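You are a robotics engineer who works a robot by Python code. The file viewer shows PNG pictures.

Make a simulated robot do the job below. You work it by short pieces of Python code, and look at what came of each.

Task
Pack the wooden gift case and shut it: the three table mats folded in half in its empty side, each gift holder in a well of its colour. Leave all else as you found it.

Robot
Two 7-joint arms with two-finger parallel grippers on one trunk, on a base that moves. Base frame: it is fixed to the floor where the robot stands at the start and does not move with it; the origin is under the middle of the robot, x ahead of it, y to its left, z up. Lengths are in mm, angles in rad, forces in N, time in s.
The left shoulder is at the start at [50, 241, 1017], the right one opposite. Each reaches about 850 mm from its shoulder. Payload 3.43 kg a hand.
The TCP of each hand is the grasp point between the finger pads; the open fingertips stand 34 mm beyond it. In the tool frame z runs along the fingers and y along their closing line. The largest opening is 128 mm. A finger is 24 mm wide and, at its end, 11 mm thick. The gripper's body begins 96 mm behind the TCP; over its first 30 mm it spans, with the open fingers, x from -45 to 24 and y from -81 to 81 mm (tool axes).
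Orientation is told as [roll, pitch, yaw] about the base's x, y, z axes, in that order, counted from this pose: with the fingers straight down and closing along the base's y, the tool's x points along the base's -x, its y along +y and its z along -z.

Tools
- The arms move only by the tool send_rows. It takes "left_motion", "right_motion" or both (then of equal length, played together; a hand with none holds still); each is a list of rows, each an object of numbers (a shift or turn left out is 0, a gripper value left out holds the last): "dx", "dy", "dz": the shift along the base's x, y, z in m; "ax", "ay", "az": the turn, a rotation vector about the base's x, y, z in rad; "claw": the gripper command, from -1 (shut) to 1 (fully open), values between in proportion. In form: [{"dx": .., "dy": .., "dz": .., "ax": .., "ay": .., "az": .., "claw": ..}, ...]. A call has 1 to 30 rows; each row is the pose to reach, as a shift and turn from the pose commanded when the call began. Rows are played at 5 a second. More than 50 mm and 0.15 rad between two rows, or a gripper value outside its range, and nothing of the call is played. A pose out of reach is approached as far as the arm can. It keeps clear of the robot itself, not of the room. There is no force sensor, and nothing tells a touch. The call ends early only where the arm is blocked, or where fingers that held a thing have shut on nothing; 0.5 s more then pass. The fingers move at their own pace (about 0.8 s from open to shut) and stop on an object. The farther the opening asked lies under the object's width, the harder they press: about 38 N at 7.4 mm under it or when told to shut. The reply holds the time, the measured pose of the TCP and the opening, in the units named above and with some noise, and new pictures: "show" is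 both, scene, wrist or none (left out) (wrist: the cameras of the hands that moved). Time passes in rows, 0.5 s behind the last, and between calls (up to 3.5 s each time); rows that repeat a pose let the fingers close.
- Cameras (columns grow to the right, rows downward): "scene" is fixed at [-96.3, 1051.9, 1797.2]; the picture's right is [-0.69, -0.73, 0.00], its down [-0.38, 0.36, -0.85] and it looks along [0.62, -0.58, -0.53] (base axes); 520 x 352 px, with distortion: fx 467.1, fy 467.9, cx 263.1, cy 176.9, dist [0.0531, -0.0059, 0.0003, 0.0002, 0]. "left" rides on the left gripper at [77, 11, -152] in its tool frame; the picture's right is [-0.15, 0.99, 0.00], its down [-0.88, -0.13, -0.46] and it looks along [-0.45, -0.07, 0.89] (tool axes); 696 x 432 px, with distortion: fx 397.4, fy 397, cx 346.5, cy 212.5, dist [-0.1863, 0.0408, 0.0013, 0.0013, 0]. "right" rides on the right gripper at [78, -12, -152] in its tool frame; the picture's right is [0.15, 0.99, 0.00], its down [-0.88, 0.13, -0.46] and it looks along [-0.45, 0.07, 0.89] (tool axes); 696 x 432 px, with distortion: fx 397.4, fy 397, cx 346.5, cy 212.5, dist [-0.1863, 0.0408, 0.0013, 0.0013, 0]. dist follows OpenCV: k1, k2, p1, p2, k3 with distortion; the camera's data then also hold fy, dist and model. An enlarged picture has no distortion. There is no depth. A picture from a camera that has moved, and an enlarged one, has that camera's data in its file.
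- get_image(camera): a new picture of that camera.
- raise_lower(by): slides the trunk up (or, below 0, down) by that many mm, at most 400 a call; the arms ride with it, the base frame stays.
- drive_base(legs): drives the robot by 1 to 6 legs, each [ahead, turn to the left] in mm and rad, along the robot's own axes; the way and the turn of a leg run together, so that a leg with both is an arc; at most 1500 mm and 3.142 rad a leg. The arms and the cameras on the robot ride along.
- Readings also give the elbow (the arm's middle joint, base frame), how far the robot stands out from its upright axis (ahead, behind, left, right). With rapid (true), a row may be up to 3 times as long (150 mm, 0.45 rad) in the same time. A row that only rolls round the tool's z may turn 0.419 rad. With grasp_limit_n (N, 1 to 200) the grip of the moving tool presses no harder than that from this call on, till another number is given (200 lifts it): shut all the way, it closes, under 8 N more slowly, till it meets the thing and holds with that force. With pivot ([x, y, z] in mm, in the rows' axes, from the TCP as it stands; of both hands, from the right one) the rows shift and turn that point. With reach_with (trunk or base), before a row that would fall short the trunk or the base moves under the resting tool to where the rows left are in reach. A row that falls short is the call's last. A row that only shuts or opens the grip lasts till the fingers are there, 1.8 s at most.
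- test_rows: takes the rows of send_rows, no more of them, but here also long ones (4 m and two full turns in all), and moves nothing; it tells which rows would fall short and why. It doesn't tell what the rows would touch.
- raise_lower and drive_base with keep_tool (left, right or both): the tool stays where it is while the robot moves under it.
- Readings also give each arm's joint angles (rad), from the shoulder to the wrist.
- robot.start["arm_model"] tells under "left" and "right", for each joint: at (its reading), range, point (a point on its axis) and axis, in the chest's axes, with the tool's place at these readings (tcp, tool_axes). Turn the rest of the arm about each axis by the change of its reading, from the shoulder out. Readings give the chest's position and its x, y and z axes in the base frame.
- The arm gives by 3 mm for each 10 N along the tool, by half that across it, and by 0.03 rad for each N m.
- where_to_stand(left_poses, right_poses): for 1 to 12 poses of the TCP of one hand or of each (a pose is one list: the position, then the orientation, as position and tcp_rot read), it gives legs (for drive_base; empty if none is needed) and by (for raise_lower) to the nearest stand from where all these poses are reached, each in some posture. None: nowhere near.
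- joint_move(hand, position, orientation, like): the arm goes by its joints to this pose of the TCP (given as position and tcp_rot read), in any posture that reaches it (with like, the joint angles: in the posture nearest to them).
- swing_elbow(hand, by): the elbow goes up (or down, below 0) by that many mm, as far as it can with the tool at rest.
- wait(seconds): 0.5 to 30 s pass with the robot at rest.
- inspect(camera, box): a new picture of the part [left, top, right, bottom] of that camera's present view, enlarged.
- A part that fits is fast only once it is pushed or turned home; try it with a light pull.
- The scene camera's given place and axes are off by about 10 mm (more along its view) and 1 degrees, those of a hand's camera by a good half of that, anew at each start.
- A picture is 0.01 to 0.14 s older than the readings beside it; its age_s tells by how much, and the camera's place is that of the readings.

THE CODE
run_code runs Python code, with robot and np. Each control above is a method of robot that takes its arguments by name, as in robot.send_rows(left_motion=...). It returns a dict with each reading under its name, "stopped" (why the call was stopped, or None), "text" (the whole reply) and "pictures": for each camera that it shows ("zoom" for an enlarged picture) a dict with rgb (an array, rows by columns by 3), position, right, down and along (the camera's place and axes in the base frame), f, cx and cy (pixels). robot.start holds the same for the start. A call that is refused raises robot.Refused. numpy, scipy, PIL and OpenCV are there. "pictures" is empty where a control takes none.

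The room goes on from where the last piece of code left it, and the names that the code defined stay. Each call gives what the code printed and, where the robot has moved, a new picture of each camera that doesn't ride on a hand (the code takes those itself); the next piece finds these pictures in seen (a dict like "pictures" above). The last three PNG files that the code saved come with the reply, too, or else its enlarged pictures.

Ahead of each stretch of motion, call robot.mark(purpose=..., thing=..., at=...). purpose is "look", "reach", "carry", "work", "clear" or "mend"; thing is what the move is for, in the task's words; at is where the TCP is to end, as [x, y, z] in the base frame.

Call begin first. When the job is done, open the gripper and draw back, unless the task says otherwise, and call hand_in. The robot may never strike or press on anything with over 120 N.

Request:
begin()

```text
The code runs in /workdir/runs/start0.
t: 0.0
left_position: [290.0, 94.4, 1056.9]
left_tcp_rot: [-0.002, -0.002, 0.0]
left_grip_width: 128.0
left_joint angles: [2.517, 0.531, -1.677, 1.873, -0.682, 1.693, -1.787]
left_elbow: [213.9, 381.0, 1241.0]
right_position: [405.8, -171.3, 1073.8]
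right_tcp_rot: [0.0, 0.0, 0.0]
right_grip_width: 128.0
right_joint angles: [2.646, 0.506, -2.145, 1.539, -0.689, 1.695, -2.332]
right_elbow: [192.0, -377.0, 1257.0]
trunk travel left (down, up): [-188.0, 213.0]
robot x, y, heading: [-1.8, -3.8, 0.002]
stands out: [450.0, 280.0, 440.0, 450.0]
chest position: [0.0, 0.0, 1016.8]
chest axes: [[1.0, 0.0, 0.0], [0.0, 1.0, 0.0], [0.0, 0.0, 1.0]]
at 0 s; pictures: scene
```

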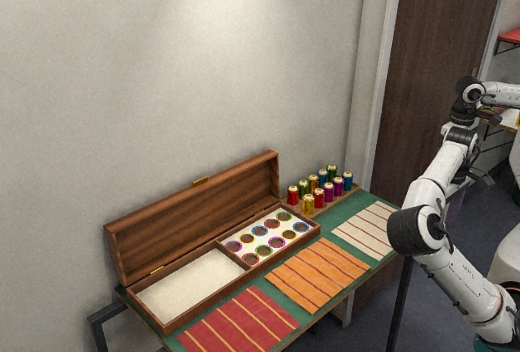

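```python
import cv2, json
from PIL import Image
print({k:(v if k!='pictures' else list(v)) for k,v in robot.start.items() if k not in('text',)})
def save(p,name,s=1):
    im=Image.fromarray(p['rgb'])
    if s!=1: im=im.resize((int(im.width*s),int(im.height*s)),Image.LANCZOS)
    im.save(name)
def meta(p): return {k:v for k,v in p.items() if k!='rgb'}
z=robot.inspect(camera='scene',box=[80,130,420,352])
print(meta(z['pictures']['zoom']), z['pictures']['zoom']['rgb'].shape)
save(z['pictures']['zoom'],'z0.png')
l=robot.get_image(camera='left'); r=robot.get_image(camera='right')
print(meta(l['pictures']['left']));print(meta(r['pictures']['right']))
save(l['pictures']['left'],'l.png'); save(r['pictures']['right'],'r.png')
```

```text
{'stopped': None, 't': 0.0, 'left_position': [290.0, 94.4, 1056.9], 'left_tcp_rot': [-0.002, -0.002, 0.0], 'left_grip_width': 128.0, 'left_joint angles': [2.517, 0.531, -1.677, 1.873, -0.682, 1.693, -1.787], 'left_elbow': [213.9, 381.0, 1241.0], 'right_position': [405.8, -171.3, 1073.8], 'right_tcp_rot': [0.0, 0.0, 0.0], 'right_grip_width': 128.0, 'right_joint angles': [2.646, 0.506, -2.145, 1.539, -0.689, 1.695, -2.332], 'right_elbow': [192.0, -377.0, 1257.0], 'trunk travel left (down, up)': [-188.0, 213.0], 'robot x, y, heading': [-1.8, -3.8, 0.002], 'stands out': [450.0, 280.0, 440.0, 450.0], 'chest position': [0.0, 0.0, 1016.8], 'chest axes': [[1.0, 0.0, 0.0], [0.0, 1.0, 0.0], [0.0, 0.0, 1.0]], 'pictures': ['scene', 'right', 'left'], 'arm_model': {'left': {'at': [2.51694, 0.53093, -1.67656, 1.87274, -0.6819, 1.69262, -1.78757], 'range': [[-1.15192, 2.96706], [-0.40143, 2.56563], [-2.56563, 2.56563], [0.03491, 2.51327], [-2.86234, 2.86234], [-2.00713, 2.00713], [-3.00197, 3.00197]], 'point': [[50.0, 176.7, 0.0], [50.0, 241.1, 0.0], [96.9, 288.2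, 65.1], [213.9, 381.0, 223.8], [246.3, 292.5, 251.0], [289.7, 94.7, 276.1], [289.8, 94.7, 221.1]], 'axis': [[0.0, -1.0, 0.0], [-0.8111, 0.0, 0.5849], [-0.5043, -0.5063, -0.6995], [0.7753, 0.091, -0.6249], [-0.2129, 0.9693, -0.123], [0.9767, 0.2147, 0.0008], [-0.0011, 0.0014, 1.0]], 'slides': [False, False, False, False, False, False, False], 'tcp': [290.0, 94.4, 40.1], 'tool_axes': [[-1.0, 0.0004, -0.0011], [0.0004, 1.0, -0.0014], [0.0011, -0.0014, -1.0]]}, 'right': {'at': [2.64557, 0.50649, -2.14501, 1.53903, -0.68958, 1.69454, -2.33124], 'range': [[-1.15192, 2.96706], [-0.40143, 2.56563], [-2.56563, 2.56563], [0.03491, 2.51327], [-2.86234, 2.86234], [-2.00713, 2.00713], [-3.00197, 3.00197]], 'point': [[50.0, -176.8, 0.0], [50.0, -241.2, 0.0], [88.7, -286.3, 71.5], [192.4, -376.8, 240.4], [266.0, -318.0, 267.6], [405.7, -171.5, 293.0], [405.7, -171.4, 238.0]], 'axis': [[0.0, -1.0, 0.0], [0.8795, 0.0, -0.4759], [0.4162, -0.4851, 0.7691], [-0.6131, 0.4749, 0.6313], [0.6844, 0.7184, 0.1241], [-0.7241, 0.6897, 0.0001], [0.0004, 0.0006, -1.0]], 'slides': [False, False, False, False, False, False, False], 'tcp': [405.8, -171.3, 57.0], 'tool_axes': [[-1.0, 0.0007, -0.0004], [0.0007, 1.0, 0.0006], [0.0004, 0.0006, -1.0]]}}}
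{'position': array([ -96.3, 1051.9, 1797.2]), 'right': array([-0.6867, -0.727 ,  0.    ]), 'down': array([-0.3817,  0.3605, -0.8511]), 'along': array([ 0.6187, -0.5844, -0.5251]), 'f': 719.6, 'cx': 279.7, 'cy': 80.6, 'age_s': 0.049} (353, 520, 3)
{'position': array([ 212.5,  106.6, 1209.2]), 'right': array([ 1.471e-01,  9.892e-01, -3.000e-04]), 'down': array([ 0.8801, -0.1309,  0.4564]), 'along': array([ 0.4514, -0.0674, -0.8897]), 'f': 397.4, 'cx': 346.5, 'cy': 212.5, 'fy': 397.0, 'dist': array([-0.1863,  0.0408,  0.0013,  0.0013,  0.    ]), 'model': 'radial', 'age_s': 0.031}
{'position': array([ 328.6, -183.3, 1225.9]), 'right': array([-0.1453,  0.9894,  0.0017]), 'down': array([0.8807, 0.1286, 0.4558]), 'along': array([ 0.4507,  0.0677, -0.8901]), 'f': 397.4, 'cx': 346.5, 'cy': 212.5, 'fy': 397.0, 'dist': array([-0.1863,  0.0408,  0.0013,  0.0013,  0.    ]), 'model': 'radial', 'age_s': 0.054}
at 0 s; pictures: z0.png, l.png, r.png
```

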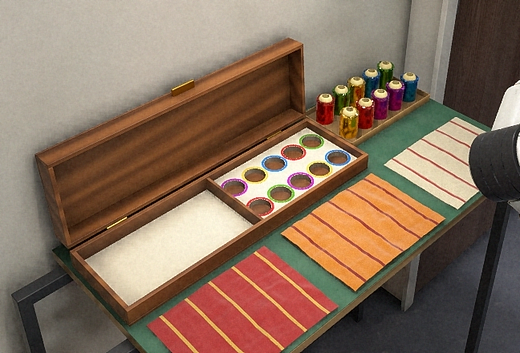

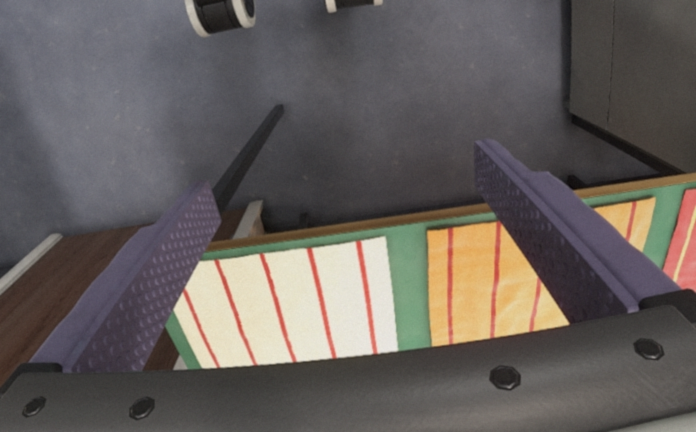

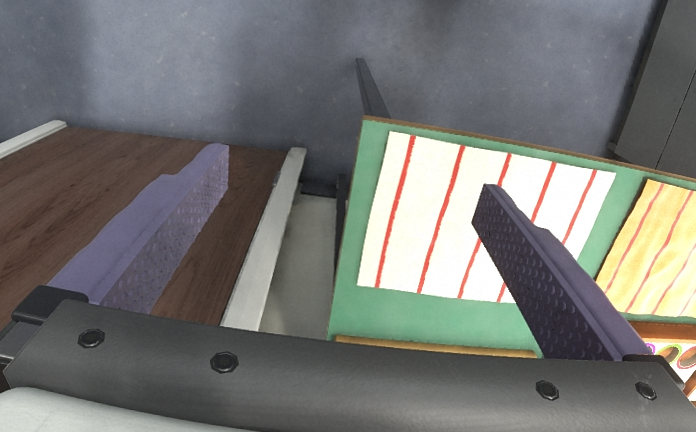

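```python
Z={}
for n,b in dict(wells=[205,190,325,280],holders=[275,150,375,225],lid=[90,140,290,290]).items():
    z=robot.inspect(camera='scene',box=b)['pictures']['zoom']; Z[n]=z
    print(n,meta(z),z['rgb'].shape); save(z,n+'.png',2)
print(meta(robot.start['pictures']['scene']))
```

```text
wells {'position': array([ -96.3, 1051.9, 1797.2]), 'right': array([-0.6867, -0.727 ,  0.    ]), 'down': array([-0.3817,  0.3605, -0.8511]), 'along': array([ 0.6187, -0.5844, -0.5251]), 'f': 1842.1, 'cx': 252.4, 'cy': -51.8, 'age_s': 0.049} (353, 520, 3)
holders {'position': array([ -96.3, 1051.9, 1797.2]), 'right': array([-0.6867, -0.727 ,  0.    ]), 'down': array([-0.3817,  0.3605, -0.8511]), 'along': array([ 0.6187, -0.5844, -0.5251]), 'f': 2204.2, 'cx': -31.4, 'cy': 126.6, 'age_s': 0.049} (353, 520, 3)
lid {'position': array([ -96.3, 1051.9, 1797.2]), 'right': array([-0.6867, -0.727 ,  0.    ]), 'down': array([-0.3817,  0.3605, -0.8511]), 'along': array([ 0.6187, -0.5844, -0.5251]), 'f': 1104.5, 'cx': 431.3, 'cy': 87.0, 'age_s': 0.049} (353, 520, 3)
{'position': array([ -96.3, 1051.9, 1797.2]), 'right': array([-0.6867, -0.727 ,  0.    ]), 'down': array([-0.3817,  0.3605, -0.8511]), 'along': array([ 0.6187, -0.5844, -0.5251]), 'f': 467.1, 'cx': 263.1, 'cy': 176.9, 'fy': 467.9, 'dist': array([ 0.0531, -0.0059,  0.0003,  0.0002,  0.    ]), 'model': 'radial', 'age_s': 0.049}
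at 0 s; pictures: wells.png, holders.png, lid.png
```

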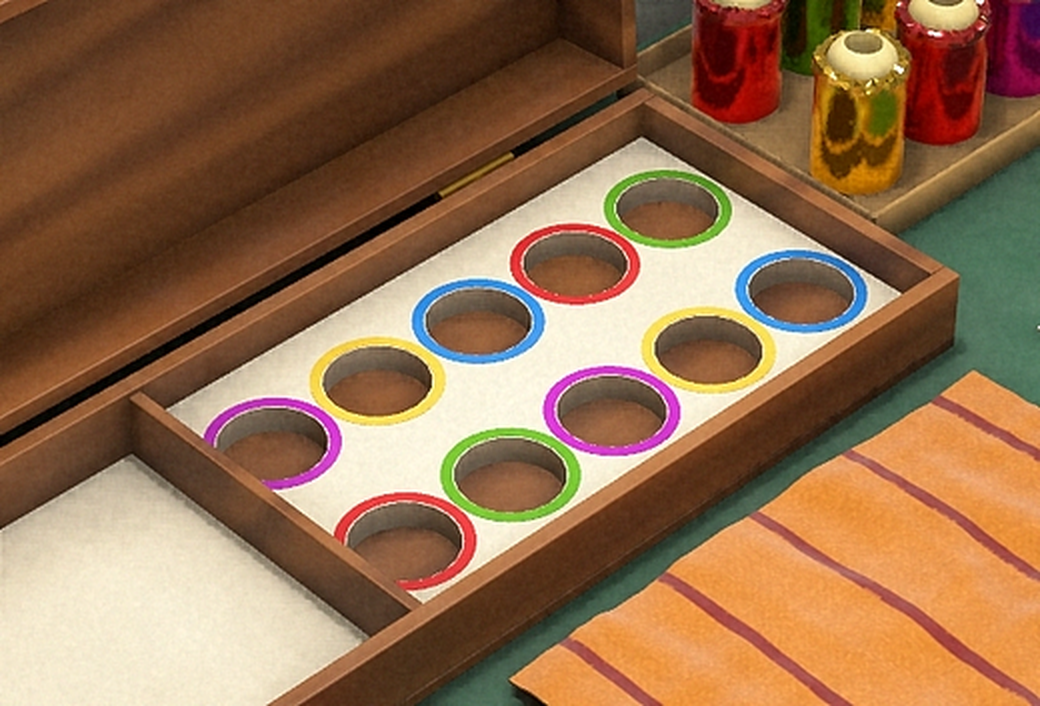

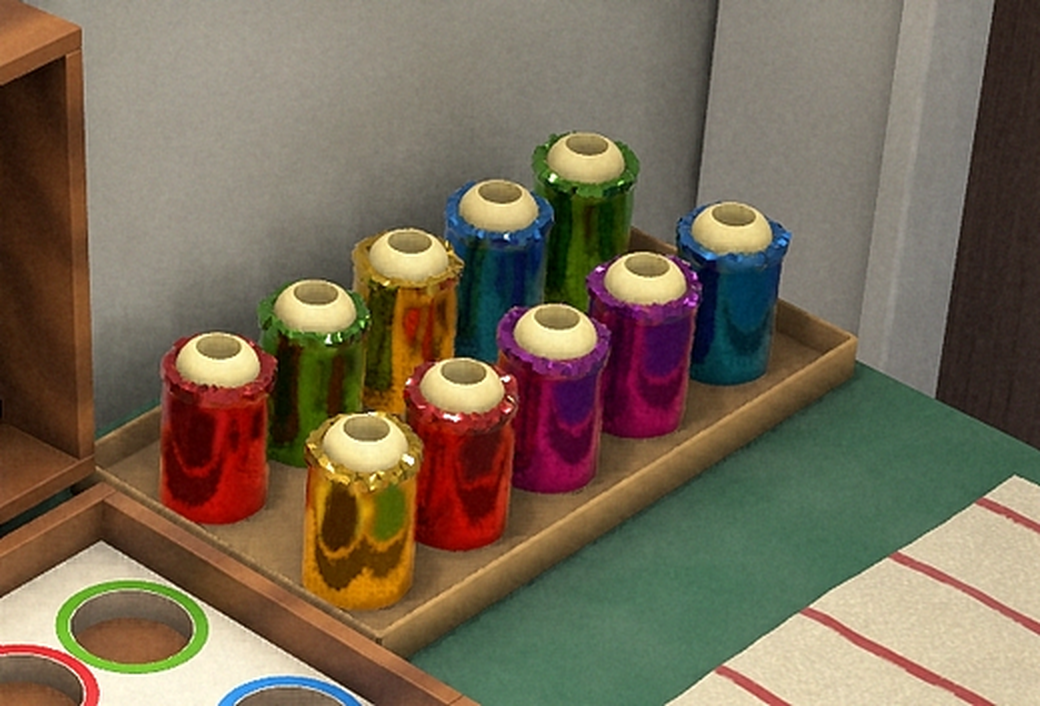

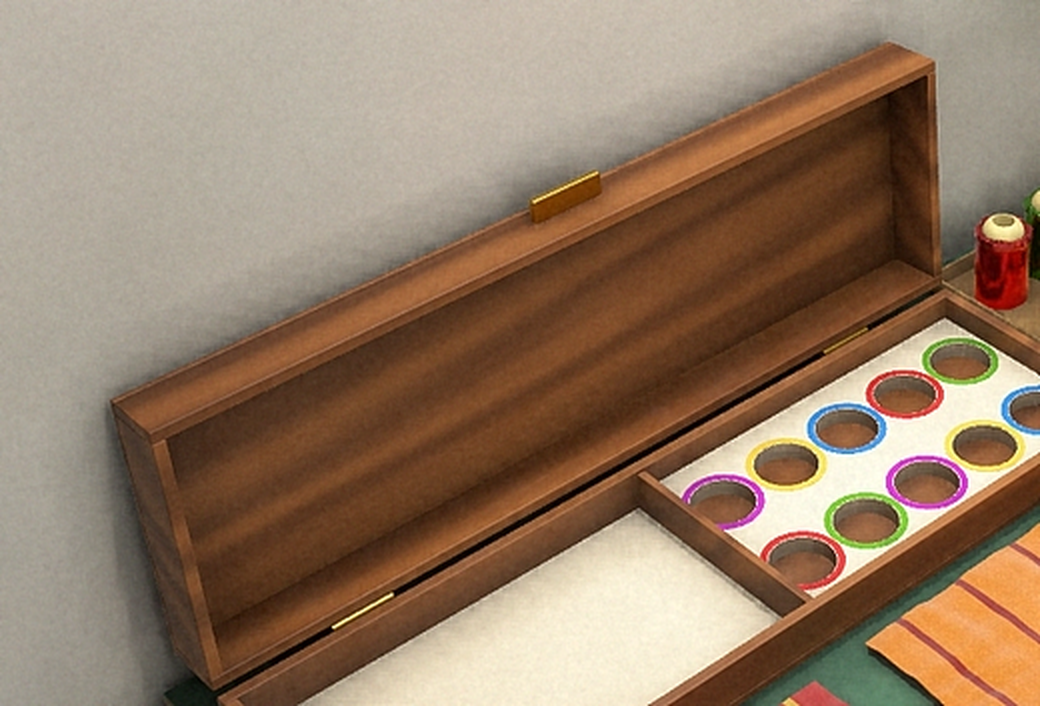

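```python
def ray(p,uv):
    u,v=uv
    fy=p.get('fy',p['f'])
    if 'dist' in p:
        K=np.array([[p['f'],0,p['cx']],[0,fy,p['cy']],[0,0,1.]])
        x,y=cv2.undistortPointsIter(np.array([[[u,v]]],float),K,np.array(p['dist'],float),None,None,(3,100,1e-9))[0,0]
    else: x,y=(u-p['cx'])/p['f'],(v-p['cy'])/fy
    d=np.array(p['along'])+x*np.array(p['right'])+y*np.array(p['down'])
    return np.array(p['position'],float),d/np.linalg.norm(d)
def onz(p,uv,z):
    o,d=ray(p,uv); return o+d*(z-o[2])/d[2]
def onx(p,uv,x):
    o,d=ray(p,uv); return o+d*(x-o[0])/d[0]
def tri(*obs):
    A=np.zeros((3,3));b=np.zeros(3);R=[]
    for p,uv in obs:
        o,d=ray(p,uv);M=np.eye(3)-np.outer(d,d);A+=M;b+=M@o;R.append((o,M))
    X=np.linalg.solve(A,b)
    return X.round(1),[round(float(np.linalg.norm(M@(X-o))),1) for o,M in R]
def proj(p,X):
    X=np.atleast_2d(np.array(X,float))-np.array(p['position'])
    c=np.stack([X@np.array(p['right']),X@np.array(p['down']),X@np.array(p['along'])],1)
    fy=p.get('fy',p['f'])
    K=np.array([[p['f'],0,p['cx']],[0,fy,p['cy']],[0,0,1.]])
    return cv2.projectPoints(c,np.zeros(3),np.zeros(3),K,np.array(p.get('dist',np.zeros(5)),float))[0][:,0]
np.set_printoptions(suppress=True,precision=1,linewidth=160)
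L0=l['pictures']['left'];R0=r['pictures']['right'];S0=robot.start['pictures']['scene']
print(tri((L0,(386,237)),(R0,(616,172))))
print(tri((L0,(428,230)),(R0,(648,179))))
for n,b in dict(mats=[160,185,410,352],m1=[310,185,410,275],m2=[255,225,380,325],m3=[165,270,310,352],case=[100,220,270,345]).items():
    z=robot.inspect(camera='scene',box=b)['pictures']['zoom']; Z[n]=z
save(Z['m1'],'m1.png',2);save(Z['m2'],'m2.png',2);save(Z['m3'],'m3.png',2)
```

```text
(array([419.7, 116.2, 868.5]), [1.3, 1.3])
(array([418.6, 158.8, 869.7]), [2.5, 2.5])
at 0 s; pictures: m1.png, m2.png, m3.png
```

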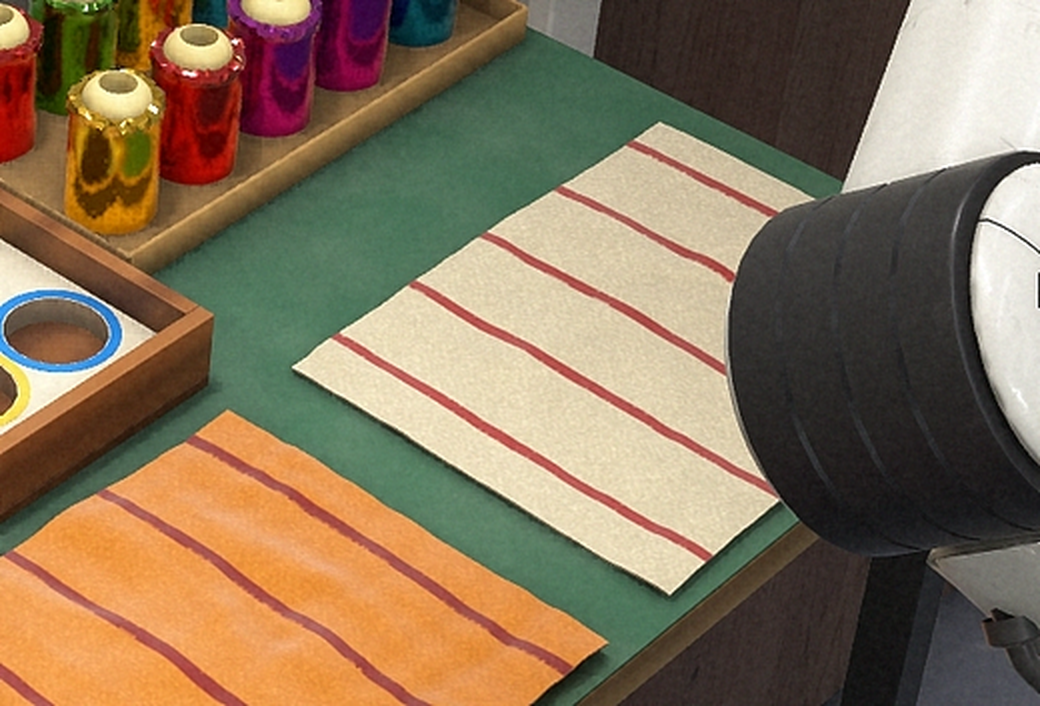

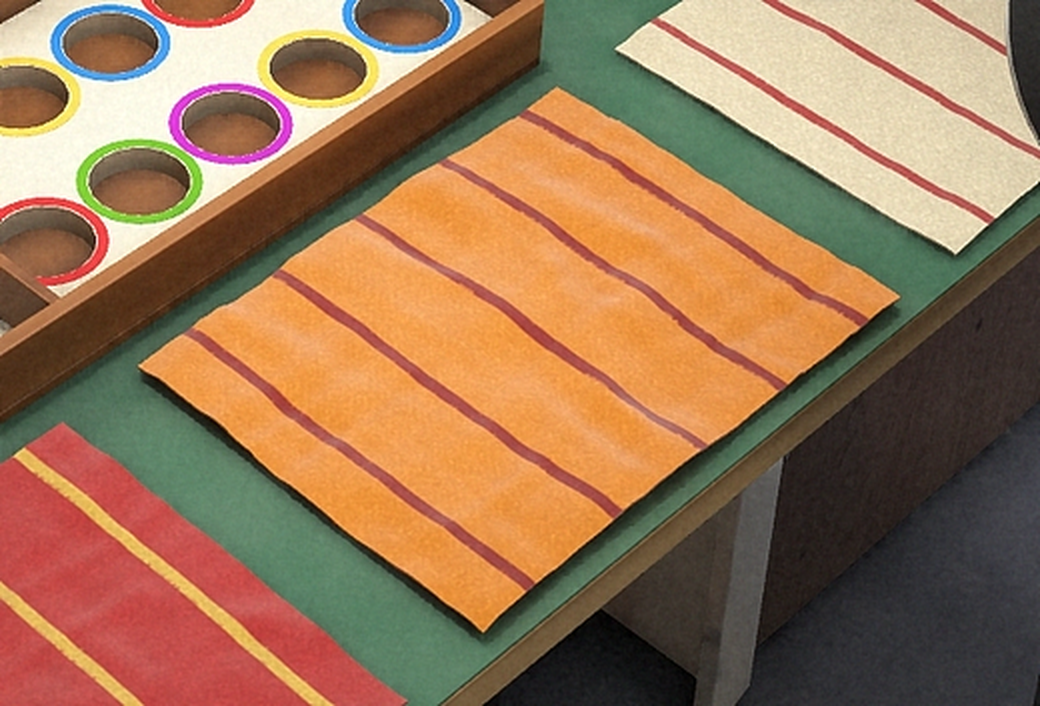

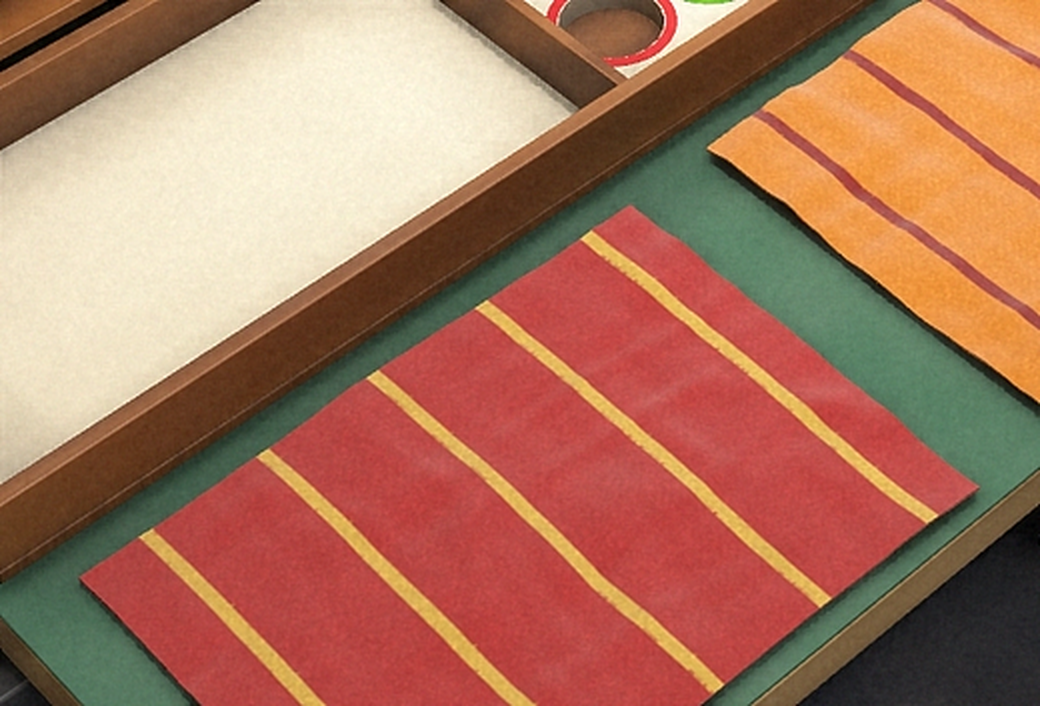

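```python
h=lambda u,v:(u/2-0.25,v/2-0.25)
print(tri((L0,(386,237)),(R0,(616,172)),(Z['m1'],h(668,595))))
print(tri((L0,(428,230)),(R0,(648,179)),(Z['m1'],h(608,643))))
print(tri((L0,(656,198)),(Z['m2'],h(484,633))))
print(tri((R0,(357,285)),(Z['m1'],h(660,122))))
zt=868
for n,k,pts in [('cream','m1',[(660,122),(292,368),(668,595)]),('orange','m2',[(556,87),(139,366),(484,633),(900,298)]),('red','m3',[(631,205),(80,578),(979,487)])]:
    print(n,[onz(Z[k],h(*q),zt) for q in pts])
print('cream R',[onz(R0,q,zt) for q in [(389,131),(616,172),(357,285)]])
print('L',[onz(L0,q,zt) for q in [(386,237),(428,230),(656,198),(686,190)]])
print('table corner',onz(R0,(364,120),zt-3),onz(R0,(328,338),zt-3))
save(Z['case'],'case.png',2)
z=robot.inspect(camera='right',box=[320,90,696,400])['pictures']['zoom'];Z['r0']=z;save(z,'r0.png',1.5);print(z['rgb'].shape)
```

```text
(array([416.3, 110.8, 880. ]), [6.2, 3.3, 4.5])
(array([414.4, 151.4, 883. ]), [7.4, 4.2, 4.7])
(array([411.9, 398.5, 883.8]), [4.2, 4.2])
(array([ 588.1, -133.8,  889.4]), [4.4, 4.4])
cream [array([ 610. , -165.4,  868. ]), array([609.9,  89.4, 868. ]), array([426.6,  92.6, 868. ])]
orange [array([610.6, 128.9, 868. ]), array([610.3, 382.2, 868. ]), array([425.5, 385.6, 868. ]), array([426.5, 130.6, 868. ])]
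red [array([607.9, 425. , 868. ]), array([606.3, 679. , 868. ]), array([423.5, 428.7, 868. ])]
cream R [array([ 420.3, -129.5,  868. ]), array([421. , 117.6, 868. ]), array([ 598.7, -131.1,  868. ])]
L [array([418.6, 115.7, 868. ]), array([416.9, 158.1, 868. ]), array([416.5, 410.8, 868. ]), array([411.9, 449.5, 868. ])]
table corner [ 414.2 -153.9  865. ] [ 688.4 -153.2  865. ]
(434, 696, 3)
at 0 s; pictures: case.png, r0.png
```

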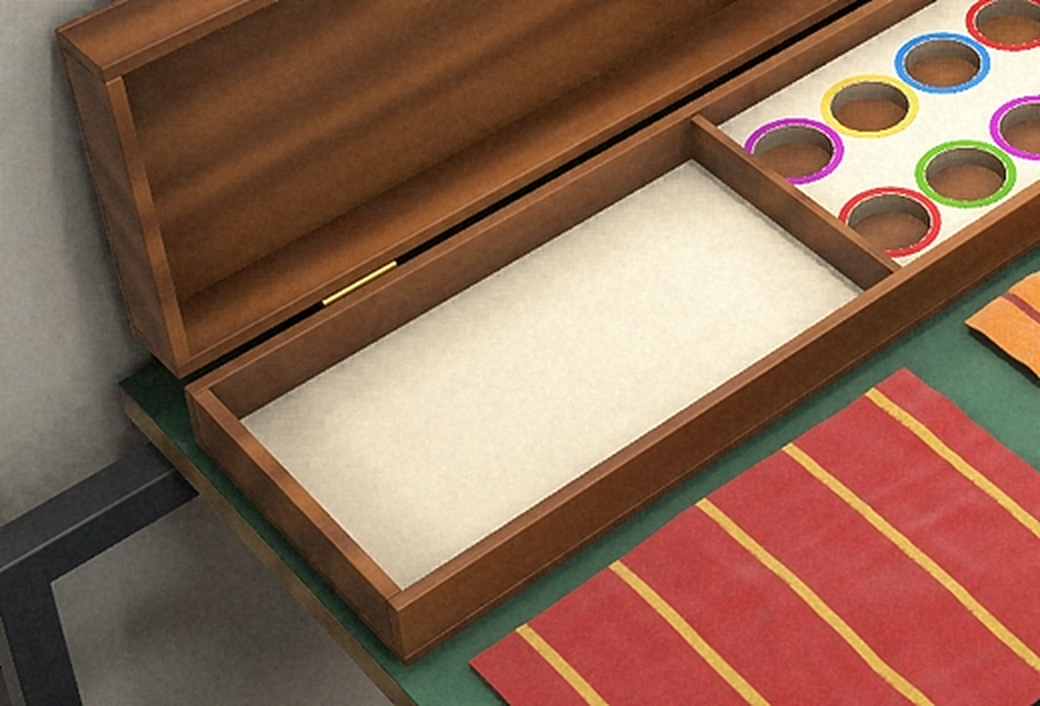

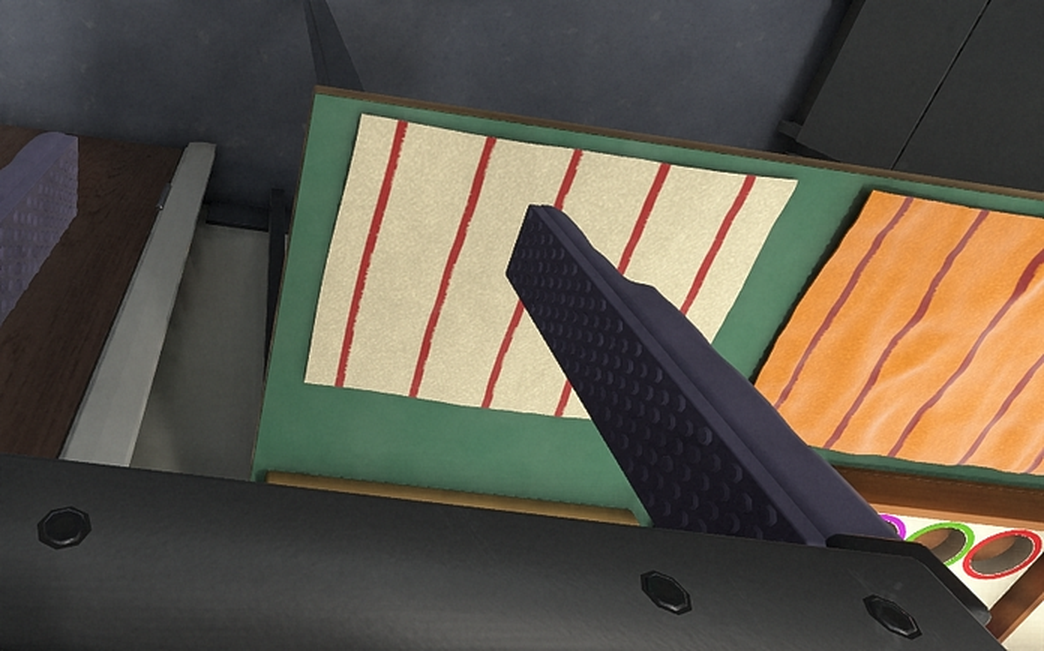

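```python
c=Z['case']
for zt in (865,880):
    print('zt',zt)
    b=onz(c,h(406,662),zt); print('front-left bottom',b)
    t=onx(c,h(400,609),b[0]); print('front-left top',t)
    zr=t[2]
    for n,q in dict(back_left_out=(185,386),in_back_left=(206,390),in_front_left=(402,592),div_back=(691,117),div_front=(891,274)).items(): print(n,onz(c,h(*q),zr))
    o=onz(c,h(691,117),zr); f=onx(c,h(693,160),o[0]); print('floor',f)
    print('floor corners',onz(c,h(242,417),f[2]),onz(c,h(693,160),f[2]))
    w=Z['wells']
    for n,q in dict(fr_out=(958,273),fr_in=(936,268),br_out=(645,88),br_in=(643,102)).items(): print(n,onz(w,h(*q),zr))
    print('fr bottom',onz(w,h(953,346),zt))
    o=onz(w,h(643,102),zr); f=onx(w,h(642,138),o[0]); print('insert',f)
    for q in [(668,208),(575,263),(479,320),(377,381),(273,442),(802,291),(709,349),(612,410),(510,474),(405,540)]: print(onz(w,h(*q),f[2]),end=' ')
    print()
```

```text
zt 865
front-left bottom [627.4 697.3 865. ]
front-left top [627.4 696.1 897.4]
back_left_out [806.8 696.5 897.4]
in_back_left [797.8 690.7 897.4]
in_front_left [634.6 690.5 897.4]
div_back [798.9 403.4 897.4]
div_front [637.2 407.1 897.4]
floor [798.9 404.  868.3]
floor corners [799.2 675.7 868.3] [798.9 404.  868.3]
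fr_out [632.  115.4 897.4]
fr_in [640.2 119.3 897.4]
br_out [809.2 114.1 897.4]
br_in [802.4 122.2 897.4]
fr bottom [628.2 119.8 865. ]
insert [802.4 122.3 878.6]
[759.4 150.1 878.6] [759.1 204.7 878.6] [758.7 258.8 878.6] [758.1 313.9 878.6] [758.1 367.3 878.6] [682.7 150.9 878.6] [682.7 205.1 878.6] [682.4 259.5 878.6] [682.2 314.1 878.6] [681.9 367.9 878.6] 
zt 880
front-left bottom [615.8 703.  880. ]
front-left top [615.8 701.9 911.9]
back_left_out [792.3 702.3 911.9]
in_back_left [783.4 696.6 911.9]
in_front_left [622.8 696.3 911.9]
div_back [784.5 413.8 911.9]
div_front [625.4 417.4 911.9]
floor [784.5 414.4 883.3]
floor corners [784.8 681.7 883.3] [784.5 414.4 883.3]
fr_out [620.3 130.5 911.9]
fr_in [628.3 134.3 911.9]
br_out [794.6 129.2 911.9]
br_in [787.9 137.2 911.9]
fr bottom [616.5 134.8 880. ]
insert [787.9 137.3 893.4]
[745.7 164.6 893.4] [745.4 218.3 893.4] [745.  271.5 893.4] [744.4 325.8 893.4] [744.3 378.3 893.4] [670.2 165.4 893.4] [670.2 218.7 893.4] [669.9 272.2 893.4] [669.7 326.  893.4] [669.4 378.9 893.4]
at 0 s; pictures: none, as the robot has not moved
```

```python
print([onz(L0,q,0) for q in [(570,112),(575,0),(690,175),(280,104),(222,35),(355,8),(303,222),(572,180)]])
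print([onz(R0,q,0) for q in [(612,150),(665,5),(360,60),(300,192)]])
for zz in (50,100,300,500):print(zz,[onz(L0,q,zz) for q in [(570,102),(573,0),(690,170)]])
print(tri((L0,(570,102)),(R0,(614,146))))
z=robot.inspect(camera='left',box=[400,0,696,220])['pictures']['zoom'];save(z,'a.png',1.5)
z=robot.inspect(camera='scene',box=[260,150,520,352])['pictures']['zoom'];save(z,'b.png',2)
z=robot.inspect(camera='right',box=[450,0,696,200])['pictures']['zoom'];save(z,'c.png',1.5)
```

```text
[array([569.4, 783.8,   0. ]), array([222.2, 789.4,   0. ]), array([ 856.6, 1324.4,    0. ]), array([ 427.1, -131.2,    0. ]), array([ 194. , -259.7,    0. ]), array([186.5, 134. ,   0. ]), array([ 840.5, -139.9,    0. ]), array([814.6, 811.8,   0. ])]
[array([570. , 794.2,   0. ]), array([ 67.6, 800.9,   0. ]), array([ 439.6, -124.7,    0. ]), array([ 894.8, -257.3,   -0. ])]
50 [array([522.8, 753.9,  50. ]), array([221.6, 754.8,  50. ]), array([ 809.7, 1268.8,   50. ])]
100 [array([509.4, 726. , 100. ]), array([221.2, 726.9, 100. ]), array([ 783.9, 1218.7,  100. ])]
300 [array([455.8, 614.3, 300. ]), array([219.6, 615. , 300. ]), array([ 680.9, 1018.2,  300. ])]
500 [array([402.3, 502.6, 500. ]), array([218.1, 503.2, 500. ]), array([577.9, 817.7, 500. ])]
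(array([543. , 780.8,  11.2]), [10.1, 10.1])
at 0 s; pictures: a.png, b.png, c.png
```

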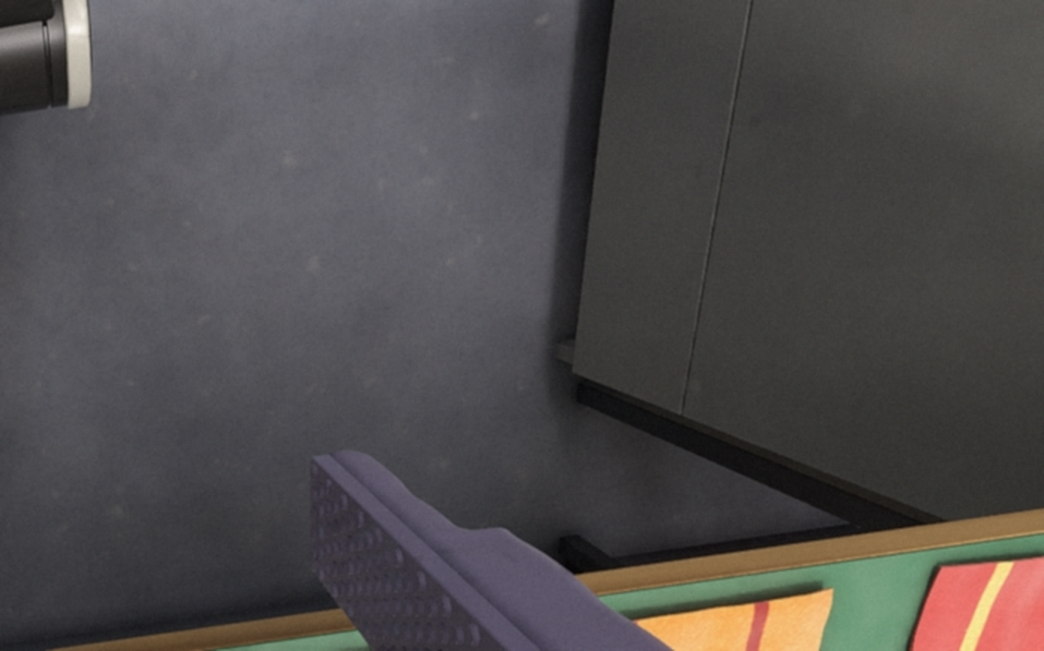

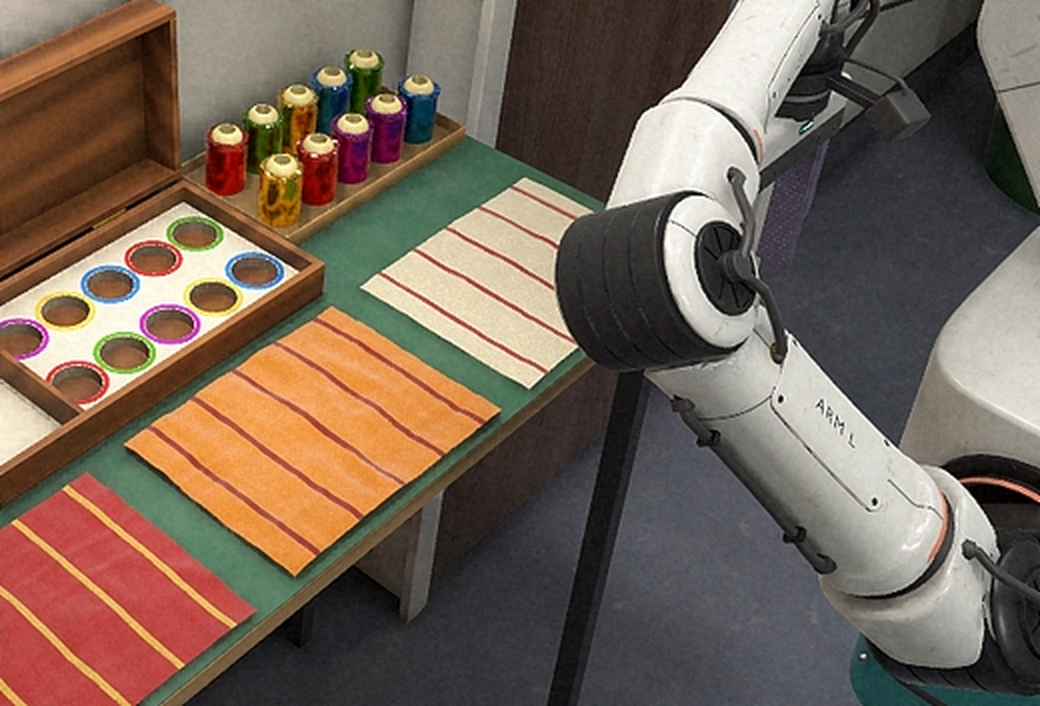

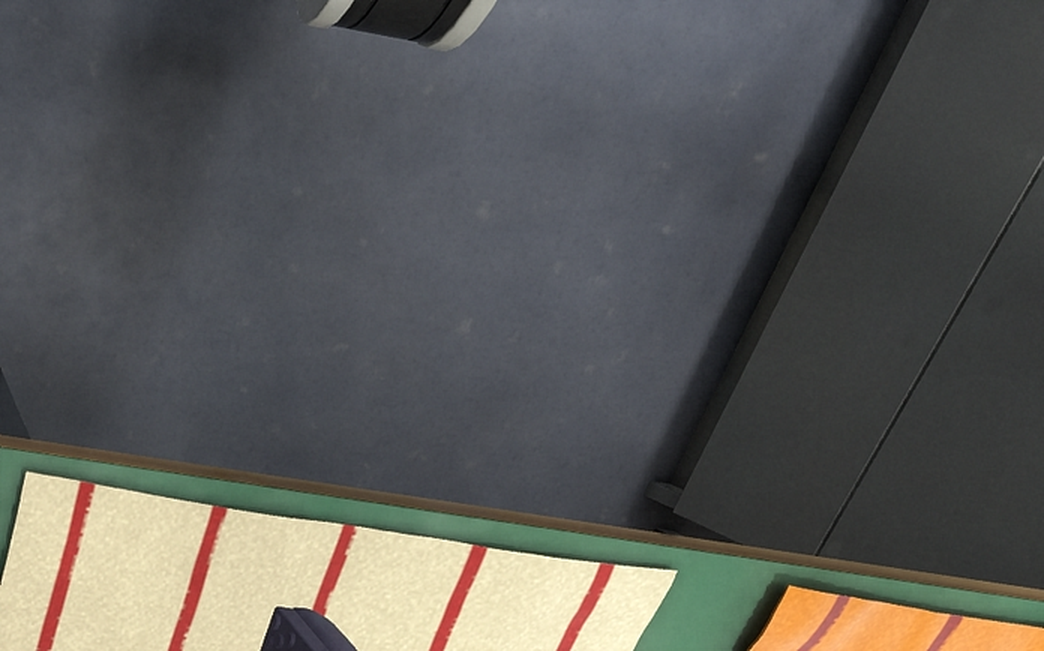

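```python
from scipy.spatial.transform import Rotation as Rot
from scipy.optimize import least_squares
H=Z['holders'];zt=880
# tray floor ~ zt+3 ; bottom front arcs / tops
tops=dict(r1=(217,346),g1=(316,292),y1=(408,241),b1=(500,192),g2=(587,143),y2=(365,428),r2=(464,371),p1=(556,317),p2=(646,264),b2=(733,215))
bc=onz(H,h(358,576),zt+3); print('y2 bottom centre',bc)
o,d=ray(H,h(365,428)); t=((bc-o)[:2]@d[:2])/(d[:2]@d[:2]); top=o+t*d; print('top',top,t, 'dia',112/2/H['f']*t,'rim',118/2/H['f']*t)
for k,q in tops.items(): print(k,onz(H,h(*q),top[2]))
print('tray',[onz(H,h(*q),zt+14) for q in [(383,643),(857,337),(635,228)]])
w=Z['wells'];o,d=ray(w,h(612,410));t=(893-o[2])/d[2];print('well dia',106/2/w['f']*t,137/2/w['f']*t)
Ld=Z['lid']
for n,q in dict(rim_top_L=(150,434),out_top_L=(112,402),rim_bot_L=(215,690),out_bot_L=(176,660)).items():
    o,d=ray(Ld,h(*q));print(n,o+d*(702-o[1])/d[1])
for n,q in dict(rim_top_R=(934,62),out_top_R=(889,42),rim_bot_R=(941,281)).items():
    o,d=ray(Ld,h(*q));print(n,o+d*(130-o[1])/d[1])
for n,q in dict(tabL_top=(531,201),tabL_bot=(533,222)).items():
    o,d=ray(Ld,h(*q));print(n,[o+d*(yy-o[1])/d[1] for yy in (436,441,446)])
for n,q in dict(tabR_top=(600,173),tabR_bot=(600,194)).items():
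    o,d=ray(Ld,h(*q));print(n,[o+d*(yy-o[1])/d[1] for yy in (396,391,386)])
AM=robot.start['arm_model']
def fk(hand,q,full=False):
    m=AM[hand];R=np.eye(3);t=np.zeros(3);pts=[]
    for i in range(7):
        a=np.array(m['axis'][i]);p=np.array(m['point'][i]);Ri=Rot.from_rotvec(a/np.linalg.norm(a)*(q[i]-m['at'][i])).as_matrix()
        pts.append(R@p+t)
        t=R@(p-Ri@p)+t;R=R@Ri
    P=R@np.array(m['tcp'])+t;T=R@np.array(m['tool_axes']).T
    return (P,T,pts) if full else (P,T)
R0T=np.diag([-1.,1,-1])
def rpy2R(rpy): return Rot.from_euler('xyz',rpy).as_matrix()@R0T
def R2rpy(R): return Rot.from_matrix(R@R0T.T).as_euler('xyz')
print(fk('left',AM['left']['at']))
print(robot.where_to_stand(left_poses=[[510,95,910,0,0,-1.57],[510,680,910,0,0,-1.57],[660,655,920,0,0,-1.57]],right_poses=[[510,-105,910,0,0,1.57],[510,480,910,0,0,1.57],[660,455,920,0,0,1.57]])['text'])
```

```text
y2 bottom centre [721.4  75.4 883. ]
top [722.   75.9 945.9] 1531.9718491797298 dia 38.9213426885332 rim 41.00641461827605
r1 [793.1  75.2 945.9]
g1 [793.3  22.9 945.9]
y1 [793.9 -28.  945.9]
b1 [793.6 -79.7 945.9]
g2 [ 794.6 -132.   945.9]
y2 [722.   75.9 945.9]
r2 [722.1  23.6 945.9]
p1 [722.7 -27.4 945.9]
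p2 [723.3 -79.3 945.9]
b2 [ 723.  -130.1  945.9]
tray [array([679.6, 110. , 894. ]), array([ 685.2, -165.1,  894. ]), array([ 793.3, -166.2,  894. ])]
well dia 40.82751291053434 52.767634610784945
rim_top_L [ 809.3  702.  1085.6]
out_top_L [ 851.5  702.  1082.7]
rim_bot_L [795.1 702.  914.8]
out_bot_L [842.2 702.  904.2]
rim_top_R [ 810.9  130.  1087.8]
out_top_R [ 854.1  130.  1086.1]
rim_bot_R [799.8 130.  916.6]
tabL_top [array([ 842.2,  436. , 1096.9]), array([ 834.6,  441. , 1102.6]), array([ 827. ,  446. , 1108.2])]
tabL_bot [array([ 842.2,  436. , 1082.1]), array([ 834.5,  441. , 1087.9]), array([ 826.9,  446. , 1093.7])]
tabR_top [array([ 826.5,  396. , 1106.4]), array([ 833.6,  391. , 1101.2]), array([ 840.6,  386. , 1095.9])]
tabR_bot [array([ 828.1,  396. , 1090.9]), array([ 835.2,  391. , 1085.5]), array([ 842.2,  386. , 1080.2])]
(array([290. ,  94.4,  40.1]), array([[-1.,  0.,  0.],
       [ 0.,  1., -0.],
       [-0., -0., -1.]]))
legs: None
by: None
at 0 s; pictures: scene
```

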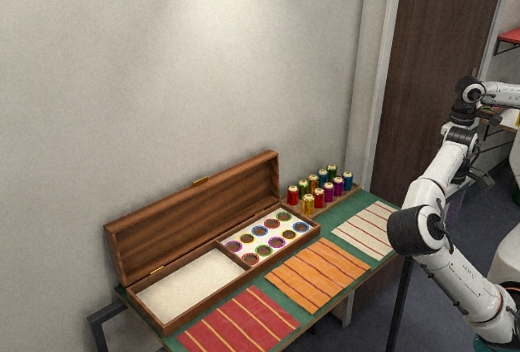

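```python
def ws(L=None,R=None):
    kw={}
    if L: kw['left_poses']=L
    if R: kw['right_poses']=R
    r=robot.where_to_stand(**kw);return r['legs'],r['by']
print(ws(None,[[793,-132,965,0,0,1.57],[745,380,965,0,0,1.57]]))
print(ws(None,[[793,-132,965,0,0,1.57]]))
print(ws(None,[[793,-132,965,0,0,1.57],[745,300,965,0,0,1.57]]))
print(ws([[793,-132,965,0,0,1.57],[745,380,965,0,0,1.57]]))
print(ws([[510,95,910,0,0,-1.57]],[[510,-105,910,0,0,1.57]]))
print(ws([[510,680,910,0,0,-1.57]],[[510,480,910,0,0,1.57]]))
print(ws([[510,680,910,0,0,-1.57],[510,95,910,0,0,-1.57]],[[510,480,910,0,0,1.57],[510,-105,910,0,0,1.57]]))
print(ws([[510,680,910,0,0,1.57],[510,95,910,0,0,1.57]],[[510,480,910,0,0,-1.57],[510,-105,910,0,0,-1.57]]))
for hand in('left','right'):
    P,T,pts=fk(hand,AM[hand]['at'],True);print(hand,np.linalg.norm(pts[3]-pts[1]),np.linalg.norm(pts[5]-pts[3]))
    best=max(np.linalg.norm((lambda p:p[5]-p[1])(fk(hand,[*AM[hand]['at'][:3],e,*AM[hand]['at'][4:]],True)[2])) for e in np.linspace(.035,2.5,30));print(best)
    print([round(np.linalg.norm((lambda p:p[5]-p[1])(fk(hand,[*AM[hand]['at'][:3],e,*AM[hand]['at'][4:]],True)[2]))) for e in (0.035,.3,.6,1,2,2.5)])
z=robot.inspect(camera='scene',box=[400,60,520,352])['pictures']['zoom'];save(z,'b.png',2)
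```

```text
([[0.0, 0.785], [212.1, 0.0], [0.0, 0.262]], 100.0)
([[150.0, 0.0], [0.0, 0.524]], 100.0)
([[0.0, 0.785], [318.2, 0.0], [0.0, -0.524]], 100.0)
([[150.0, 0.0], [0.0, -1.047]], 100.0)
([], 100.0)
([[0.0, 1.107], [335.4, 0.0], [0.0, -0.845]], 0.0)
(None, None)
(None, None)
left 310.67935238763454 300.74677055622726
611.4174192077595
[611, 609, 595, 555, 363, 230]
right 310.5757234556494 300.6854502632277
611.2510338436543
[611, 609, 595, 555, 363, 231]
at 0 s; pictures: scene, b.png
```

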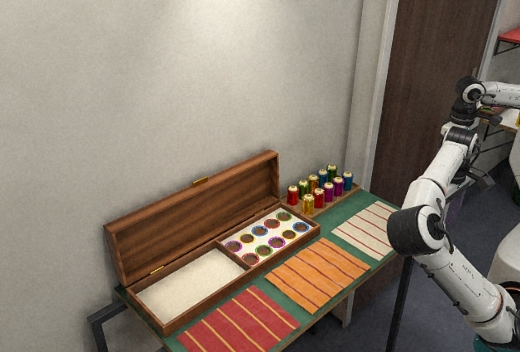

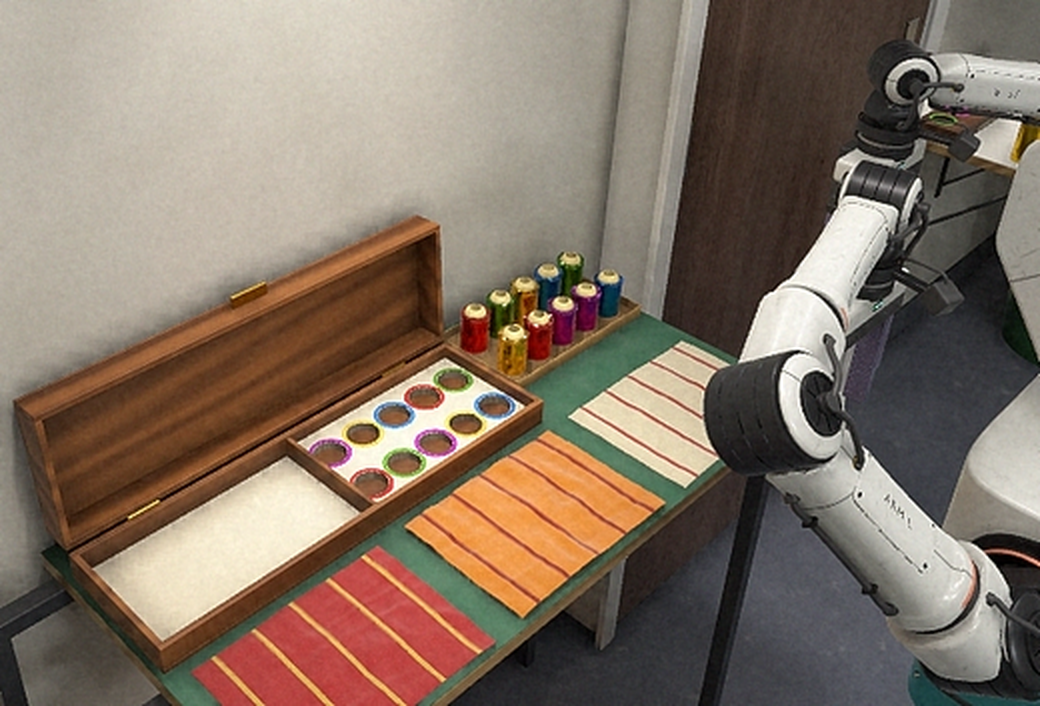

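```python
from scipy.spatial.transform import Slerp, RotationSpline
from scipy.interpolate import PchipInterpolator, CubicSpline
ST=dict(robot.start); CMD={}; CLAW={'left':1.,'right':1.}
def sync(r,hands=('left','right')):
    for hd in hands: CMD[hd]=(np.array(r[hd+'_position'],float),rpy2R(r[hd+'_tcp_rot']))
sync(ST)
def rx(a): return Rot.from_rotvec([a,0,0]).as_matrix()
def ry(a): return Rot.from_rotvec([0,a,0]).as_matrix()
def rz(a): return Rot.from_rotvec([0,0,a]).as_matrix()
D=np.radians
def claw(w): return float(np.clip(w/64-1,-1,1))
def dense(hd,wps,N=400):
    # wps: list of (P,R,claw or None); smooth curve through them
    P=[CMD[hd][0]]+[np.array(w[0],float) for w in wps];R=[CMD[hd][1]]+[w[1] for w in wps];C=[CLAW[hd]]
    for w in wps: C.append(C[-1] if len(w)<3 or w[2] is None else w[2])
    return np.array(P),R,np.array(C)
def plan(paths,v=40.,w=0.13,n=None,ease=True,hold=0):
    Ds={hd:dense(hd,p) for hd,p in paths.items()}
    m=len(next(iter(paths.values())))
    seg=np.full(m,1e-3)
    for hd,(P,R,C) in Ds.items():
        for i in range(m):
            seg[i]=max(seg[i],np.linalg.norm(P[i+1]-P[i])/v,Rot.from_matrix(R[i+1]@R[i].T).magnitude()/w)
    s=np.r_[0,np.cumsum(seg)];u=np.linspace(0,s[-1],600);cur={}
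    cost=np.zeros(599)
    for hd,(P,R,C) in Ds.items():
        fp=PchipInterpolator(s,P);rv=np.array([Rot.from_matrix(r@R[0].T).as_rotvec() for r in R]);fr=PchipInterpolator(s,rv);fc=PchipInterpolator(s,C)
        cur[hd]=(fp,fr,fc);rr=Rot.from_rotvec(fr(u))
        cost=np.maximum(cost,np.maximum(np.linalg.norm(np.diff(fp(u),axis=0),axis=1)/v,(rr[1:]*rr[:-1].inv()).magnitude()/w))
    cs=np.r_[0,np.cumsum(cost+1e-9)]
    if n is None: n=int(np.ceil(cs[-1]+(1.5 if ease else 0)))
    n=max(n,1)
    sp=np.ones(n)
    if ease and n>=4: sp[0]=.5;sp[-1]=.3;sp[-2]=.7
    elif ease and n>=2: sp[-1]=.6
    f=np.cumsum(sp)/sp.sum();uu=np.interp(f*cs[-1],cs,u);out={}
    for hd,(fp,fr,fc) in cur.items():
        out[hd]=[(fp(x),Rot.from_rotvec(fr(x)).as_matrix()@Ds[hd][1][0],float(np.clip(fc(x),-1,1))) for x in uu]
        out[hd]+=[out[hd][-1]]*hold
    return out
def torows(hd,poses):
    P0,R0_=CMD[hd];rows=[]
    for P,R,c in poses:
        d=(np.array(P)-P0)/1000;a=Rot.from_matrix(R@R0_.T).as_rotvec()
        rows.append(dict(dx=float(d[0]),dy=float(d[1]),dz=float(d[2]),ax=float(a[0]),ay=float(a[1]),az=float(a[2]),claw=float(c)))
    return rows
def test(pl): 
    return robot.test_rows(**{hd+'_motion':torows(hd,p) for hd,p in pl.items()})['text']
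LOG=[]
def run(pl,show='none',quiet=False,**kw):
    global ST
    r=robot.send_rows(**{hd+'_motion':torows(hd,p) for hd,p in pl.items()},show=show,**kw)
    ST=r;LOG.append(r['text'])
    for hd,p in pl.items():
        CMD[hd]=(np.array(p[-1][0],float),p[-1][1]);CLAW[hd]=p[-1][2]
        if not quiet or r['stopped']:
            e=Rot.from_matrix(rpy2R(r[hd+'_tcp_rot'])@CMD[hd][1].T).as_rotvec()
            print(hd,'t',r['t'],'pos',r[hd+'_position'],'err',np.array(r[hd+'_position'])-CMD[hd][0],'rot mrad',e*1000,'w',r[hd+'_grip_width'],'q',r[hd+'_joint angles'])
    if r['stopped']: print('STOPPED',r['stopped']);print(r['text'])
    return r
def matR(hd,roll=10,pitch=0):
    s=1 if hd=='left' else -1
    return ry(-D(pitch))@rx(-s*D(roll))@rz(s*np.pi/2)@R0T
print(matR('left'),matR('left',10,30)[:,2])
for sep,roll in((190,10),(180,12),(220,0),(200,5)):
    pl=plan({'left':[([505,-5+sep/2,990],matR('left',roll),claw(55)),([505,-5+sep/2,912],matR('left',roll))],'right':[([505,-5-sep/2,990],matR('right',roll),claw(55)),([505,-5-sep/2,912],matR('right',roll))]})
    print(sep,roll,len(pl['left']),test(pl))
```

```text
[[-0.  -1.   0. ]
 [-1.   0.  -0.2]
 [ 0.2 -0.  -1. ]] [ 0.5 -0.2 -0.9]
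190 10 16 every row is in reach
180 12 16 every row is in reach
220 0 16 every row is in reach
200 5 16 every row is in reach
at 0 s; pictures: scene
```

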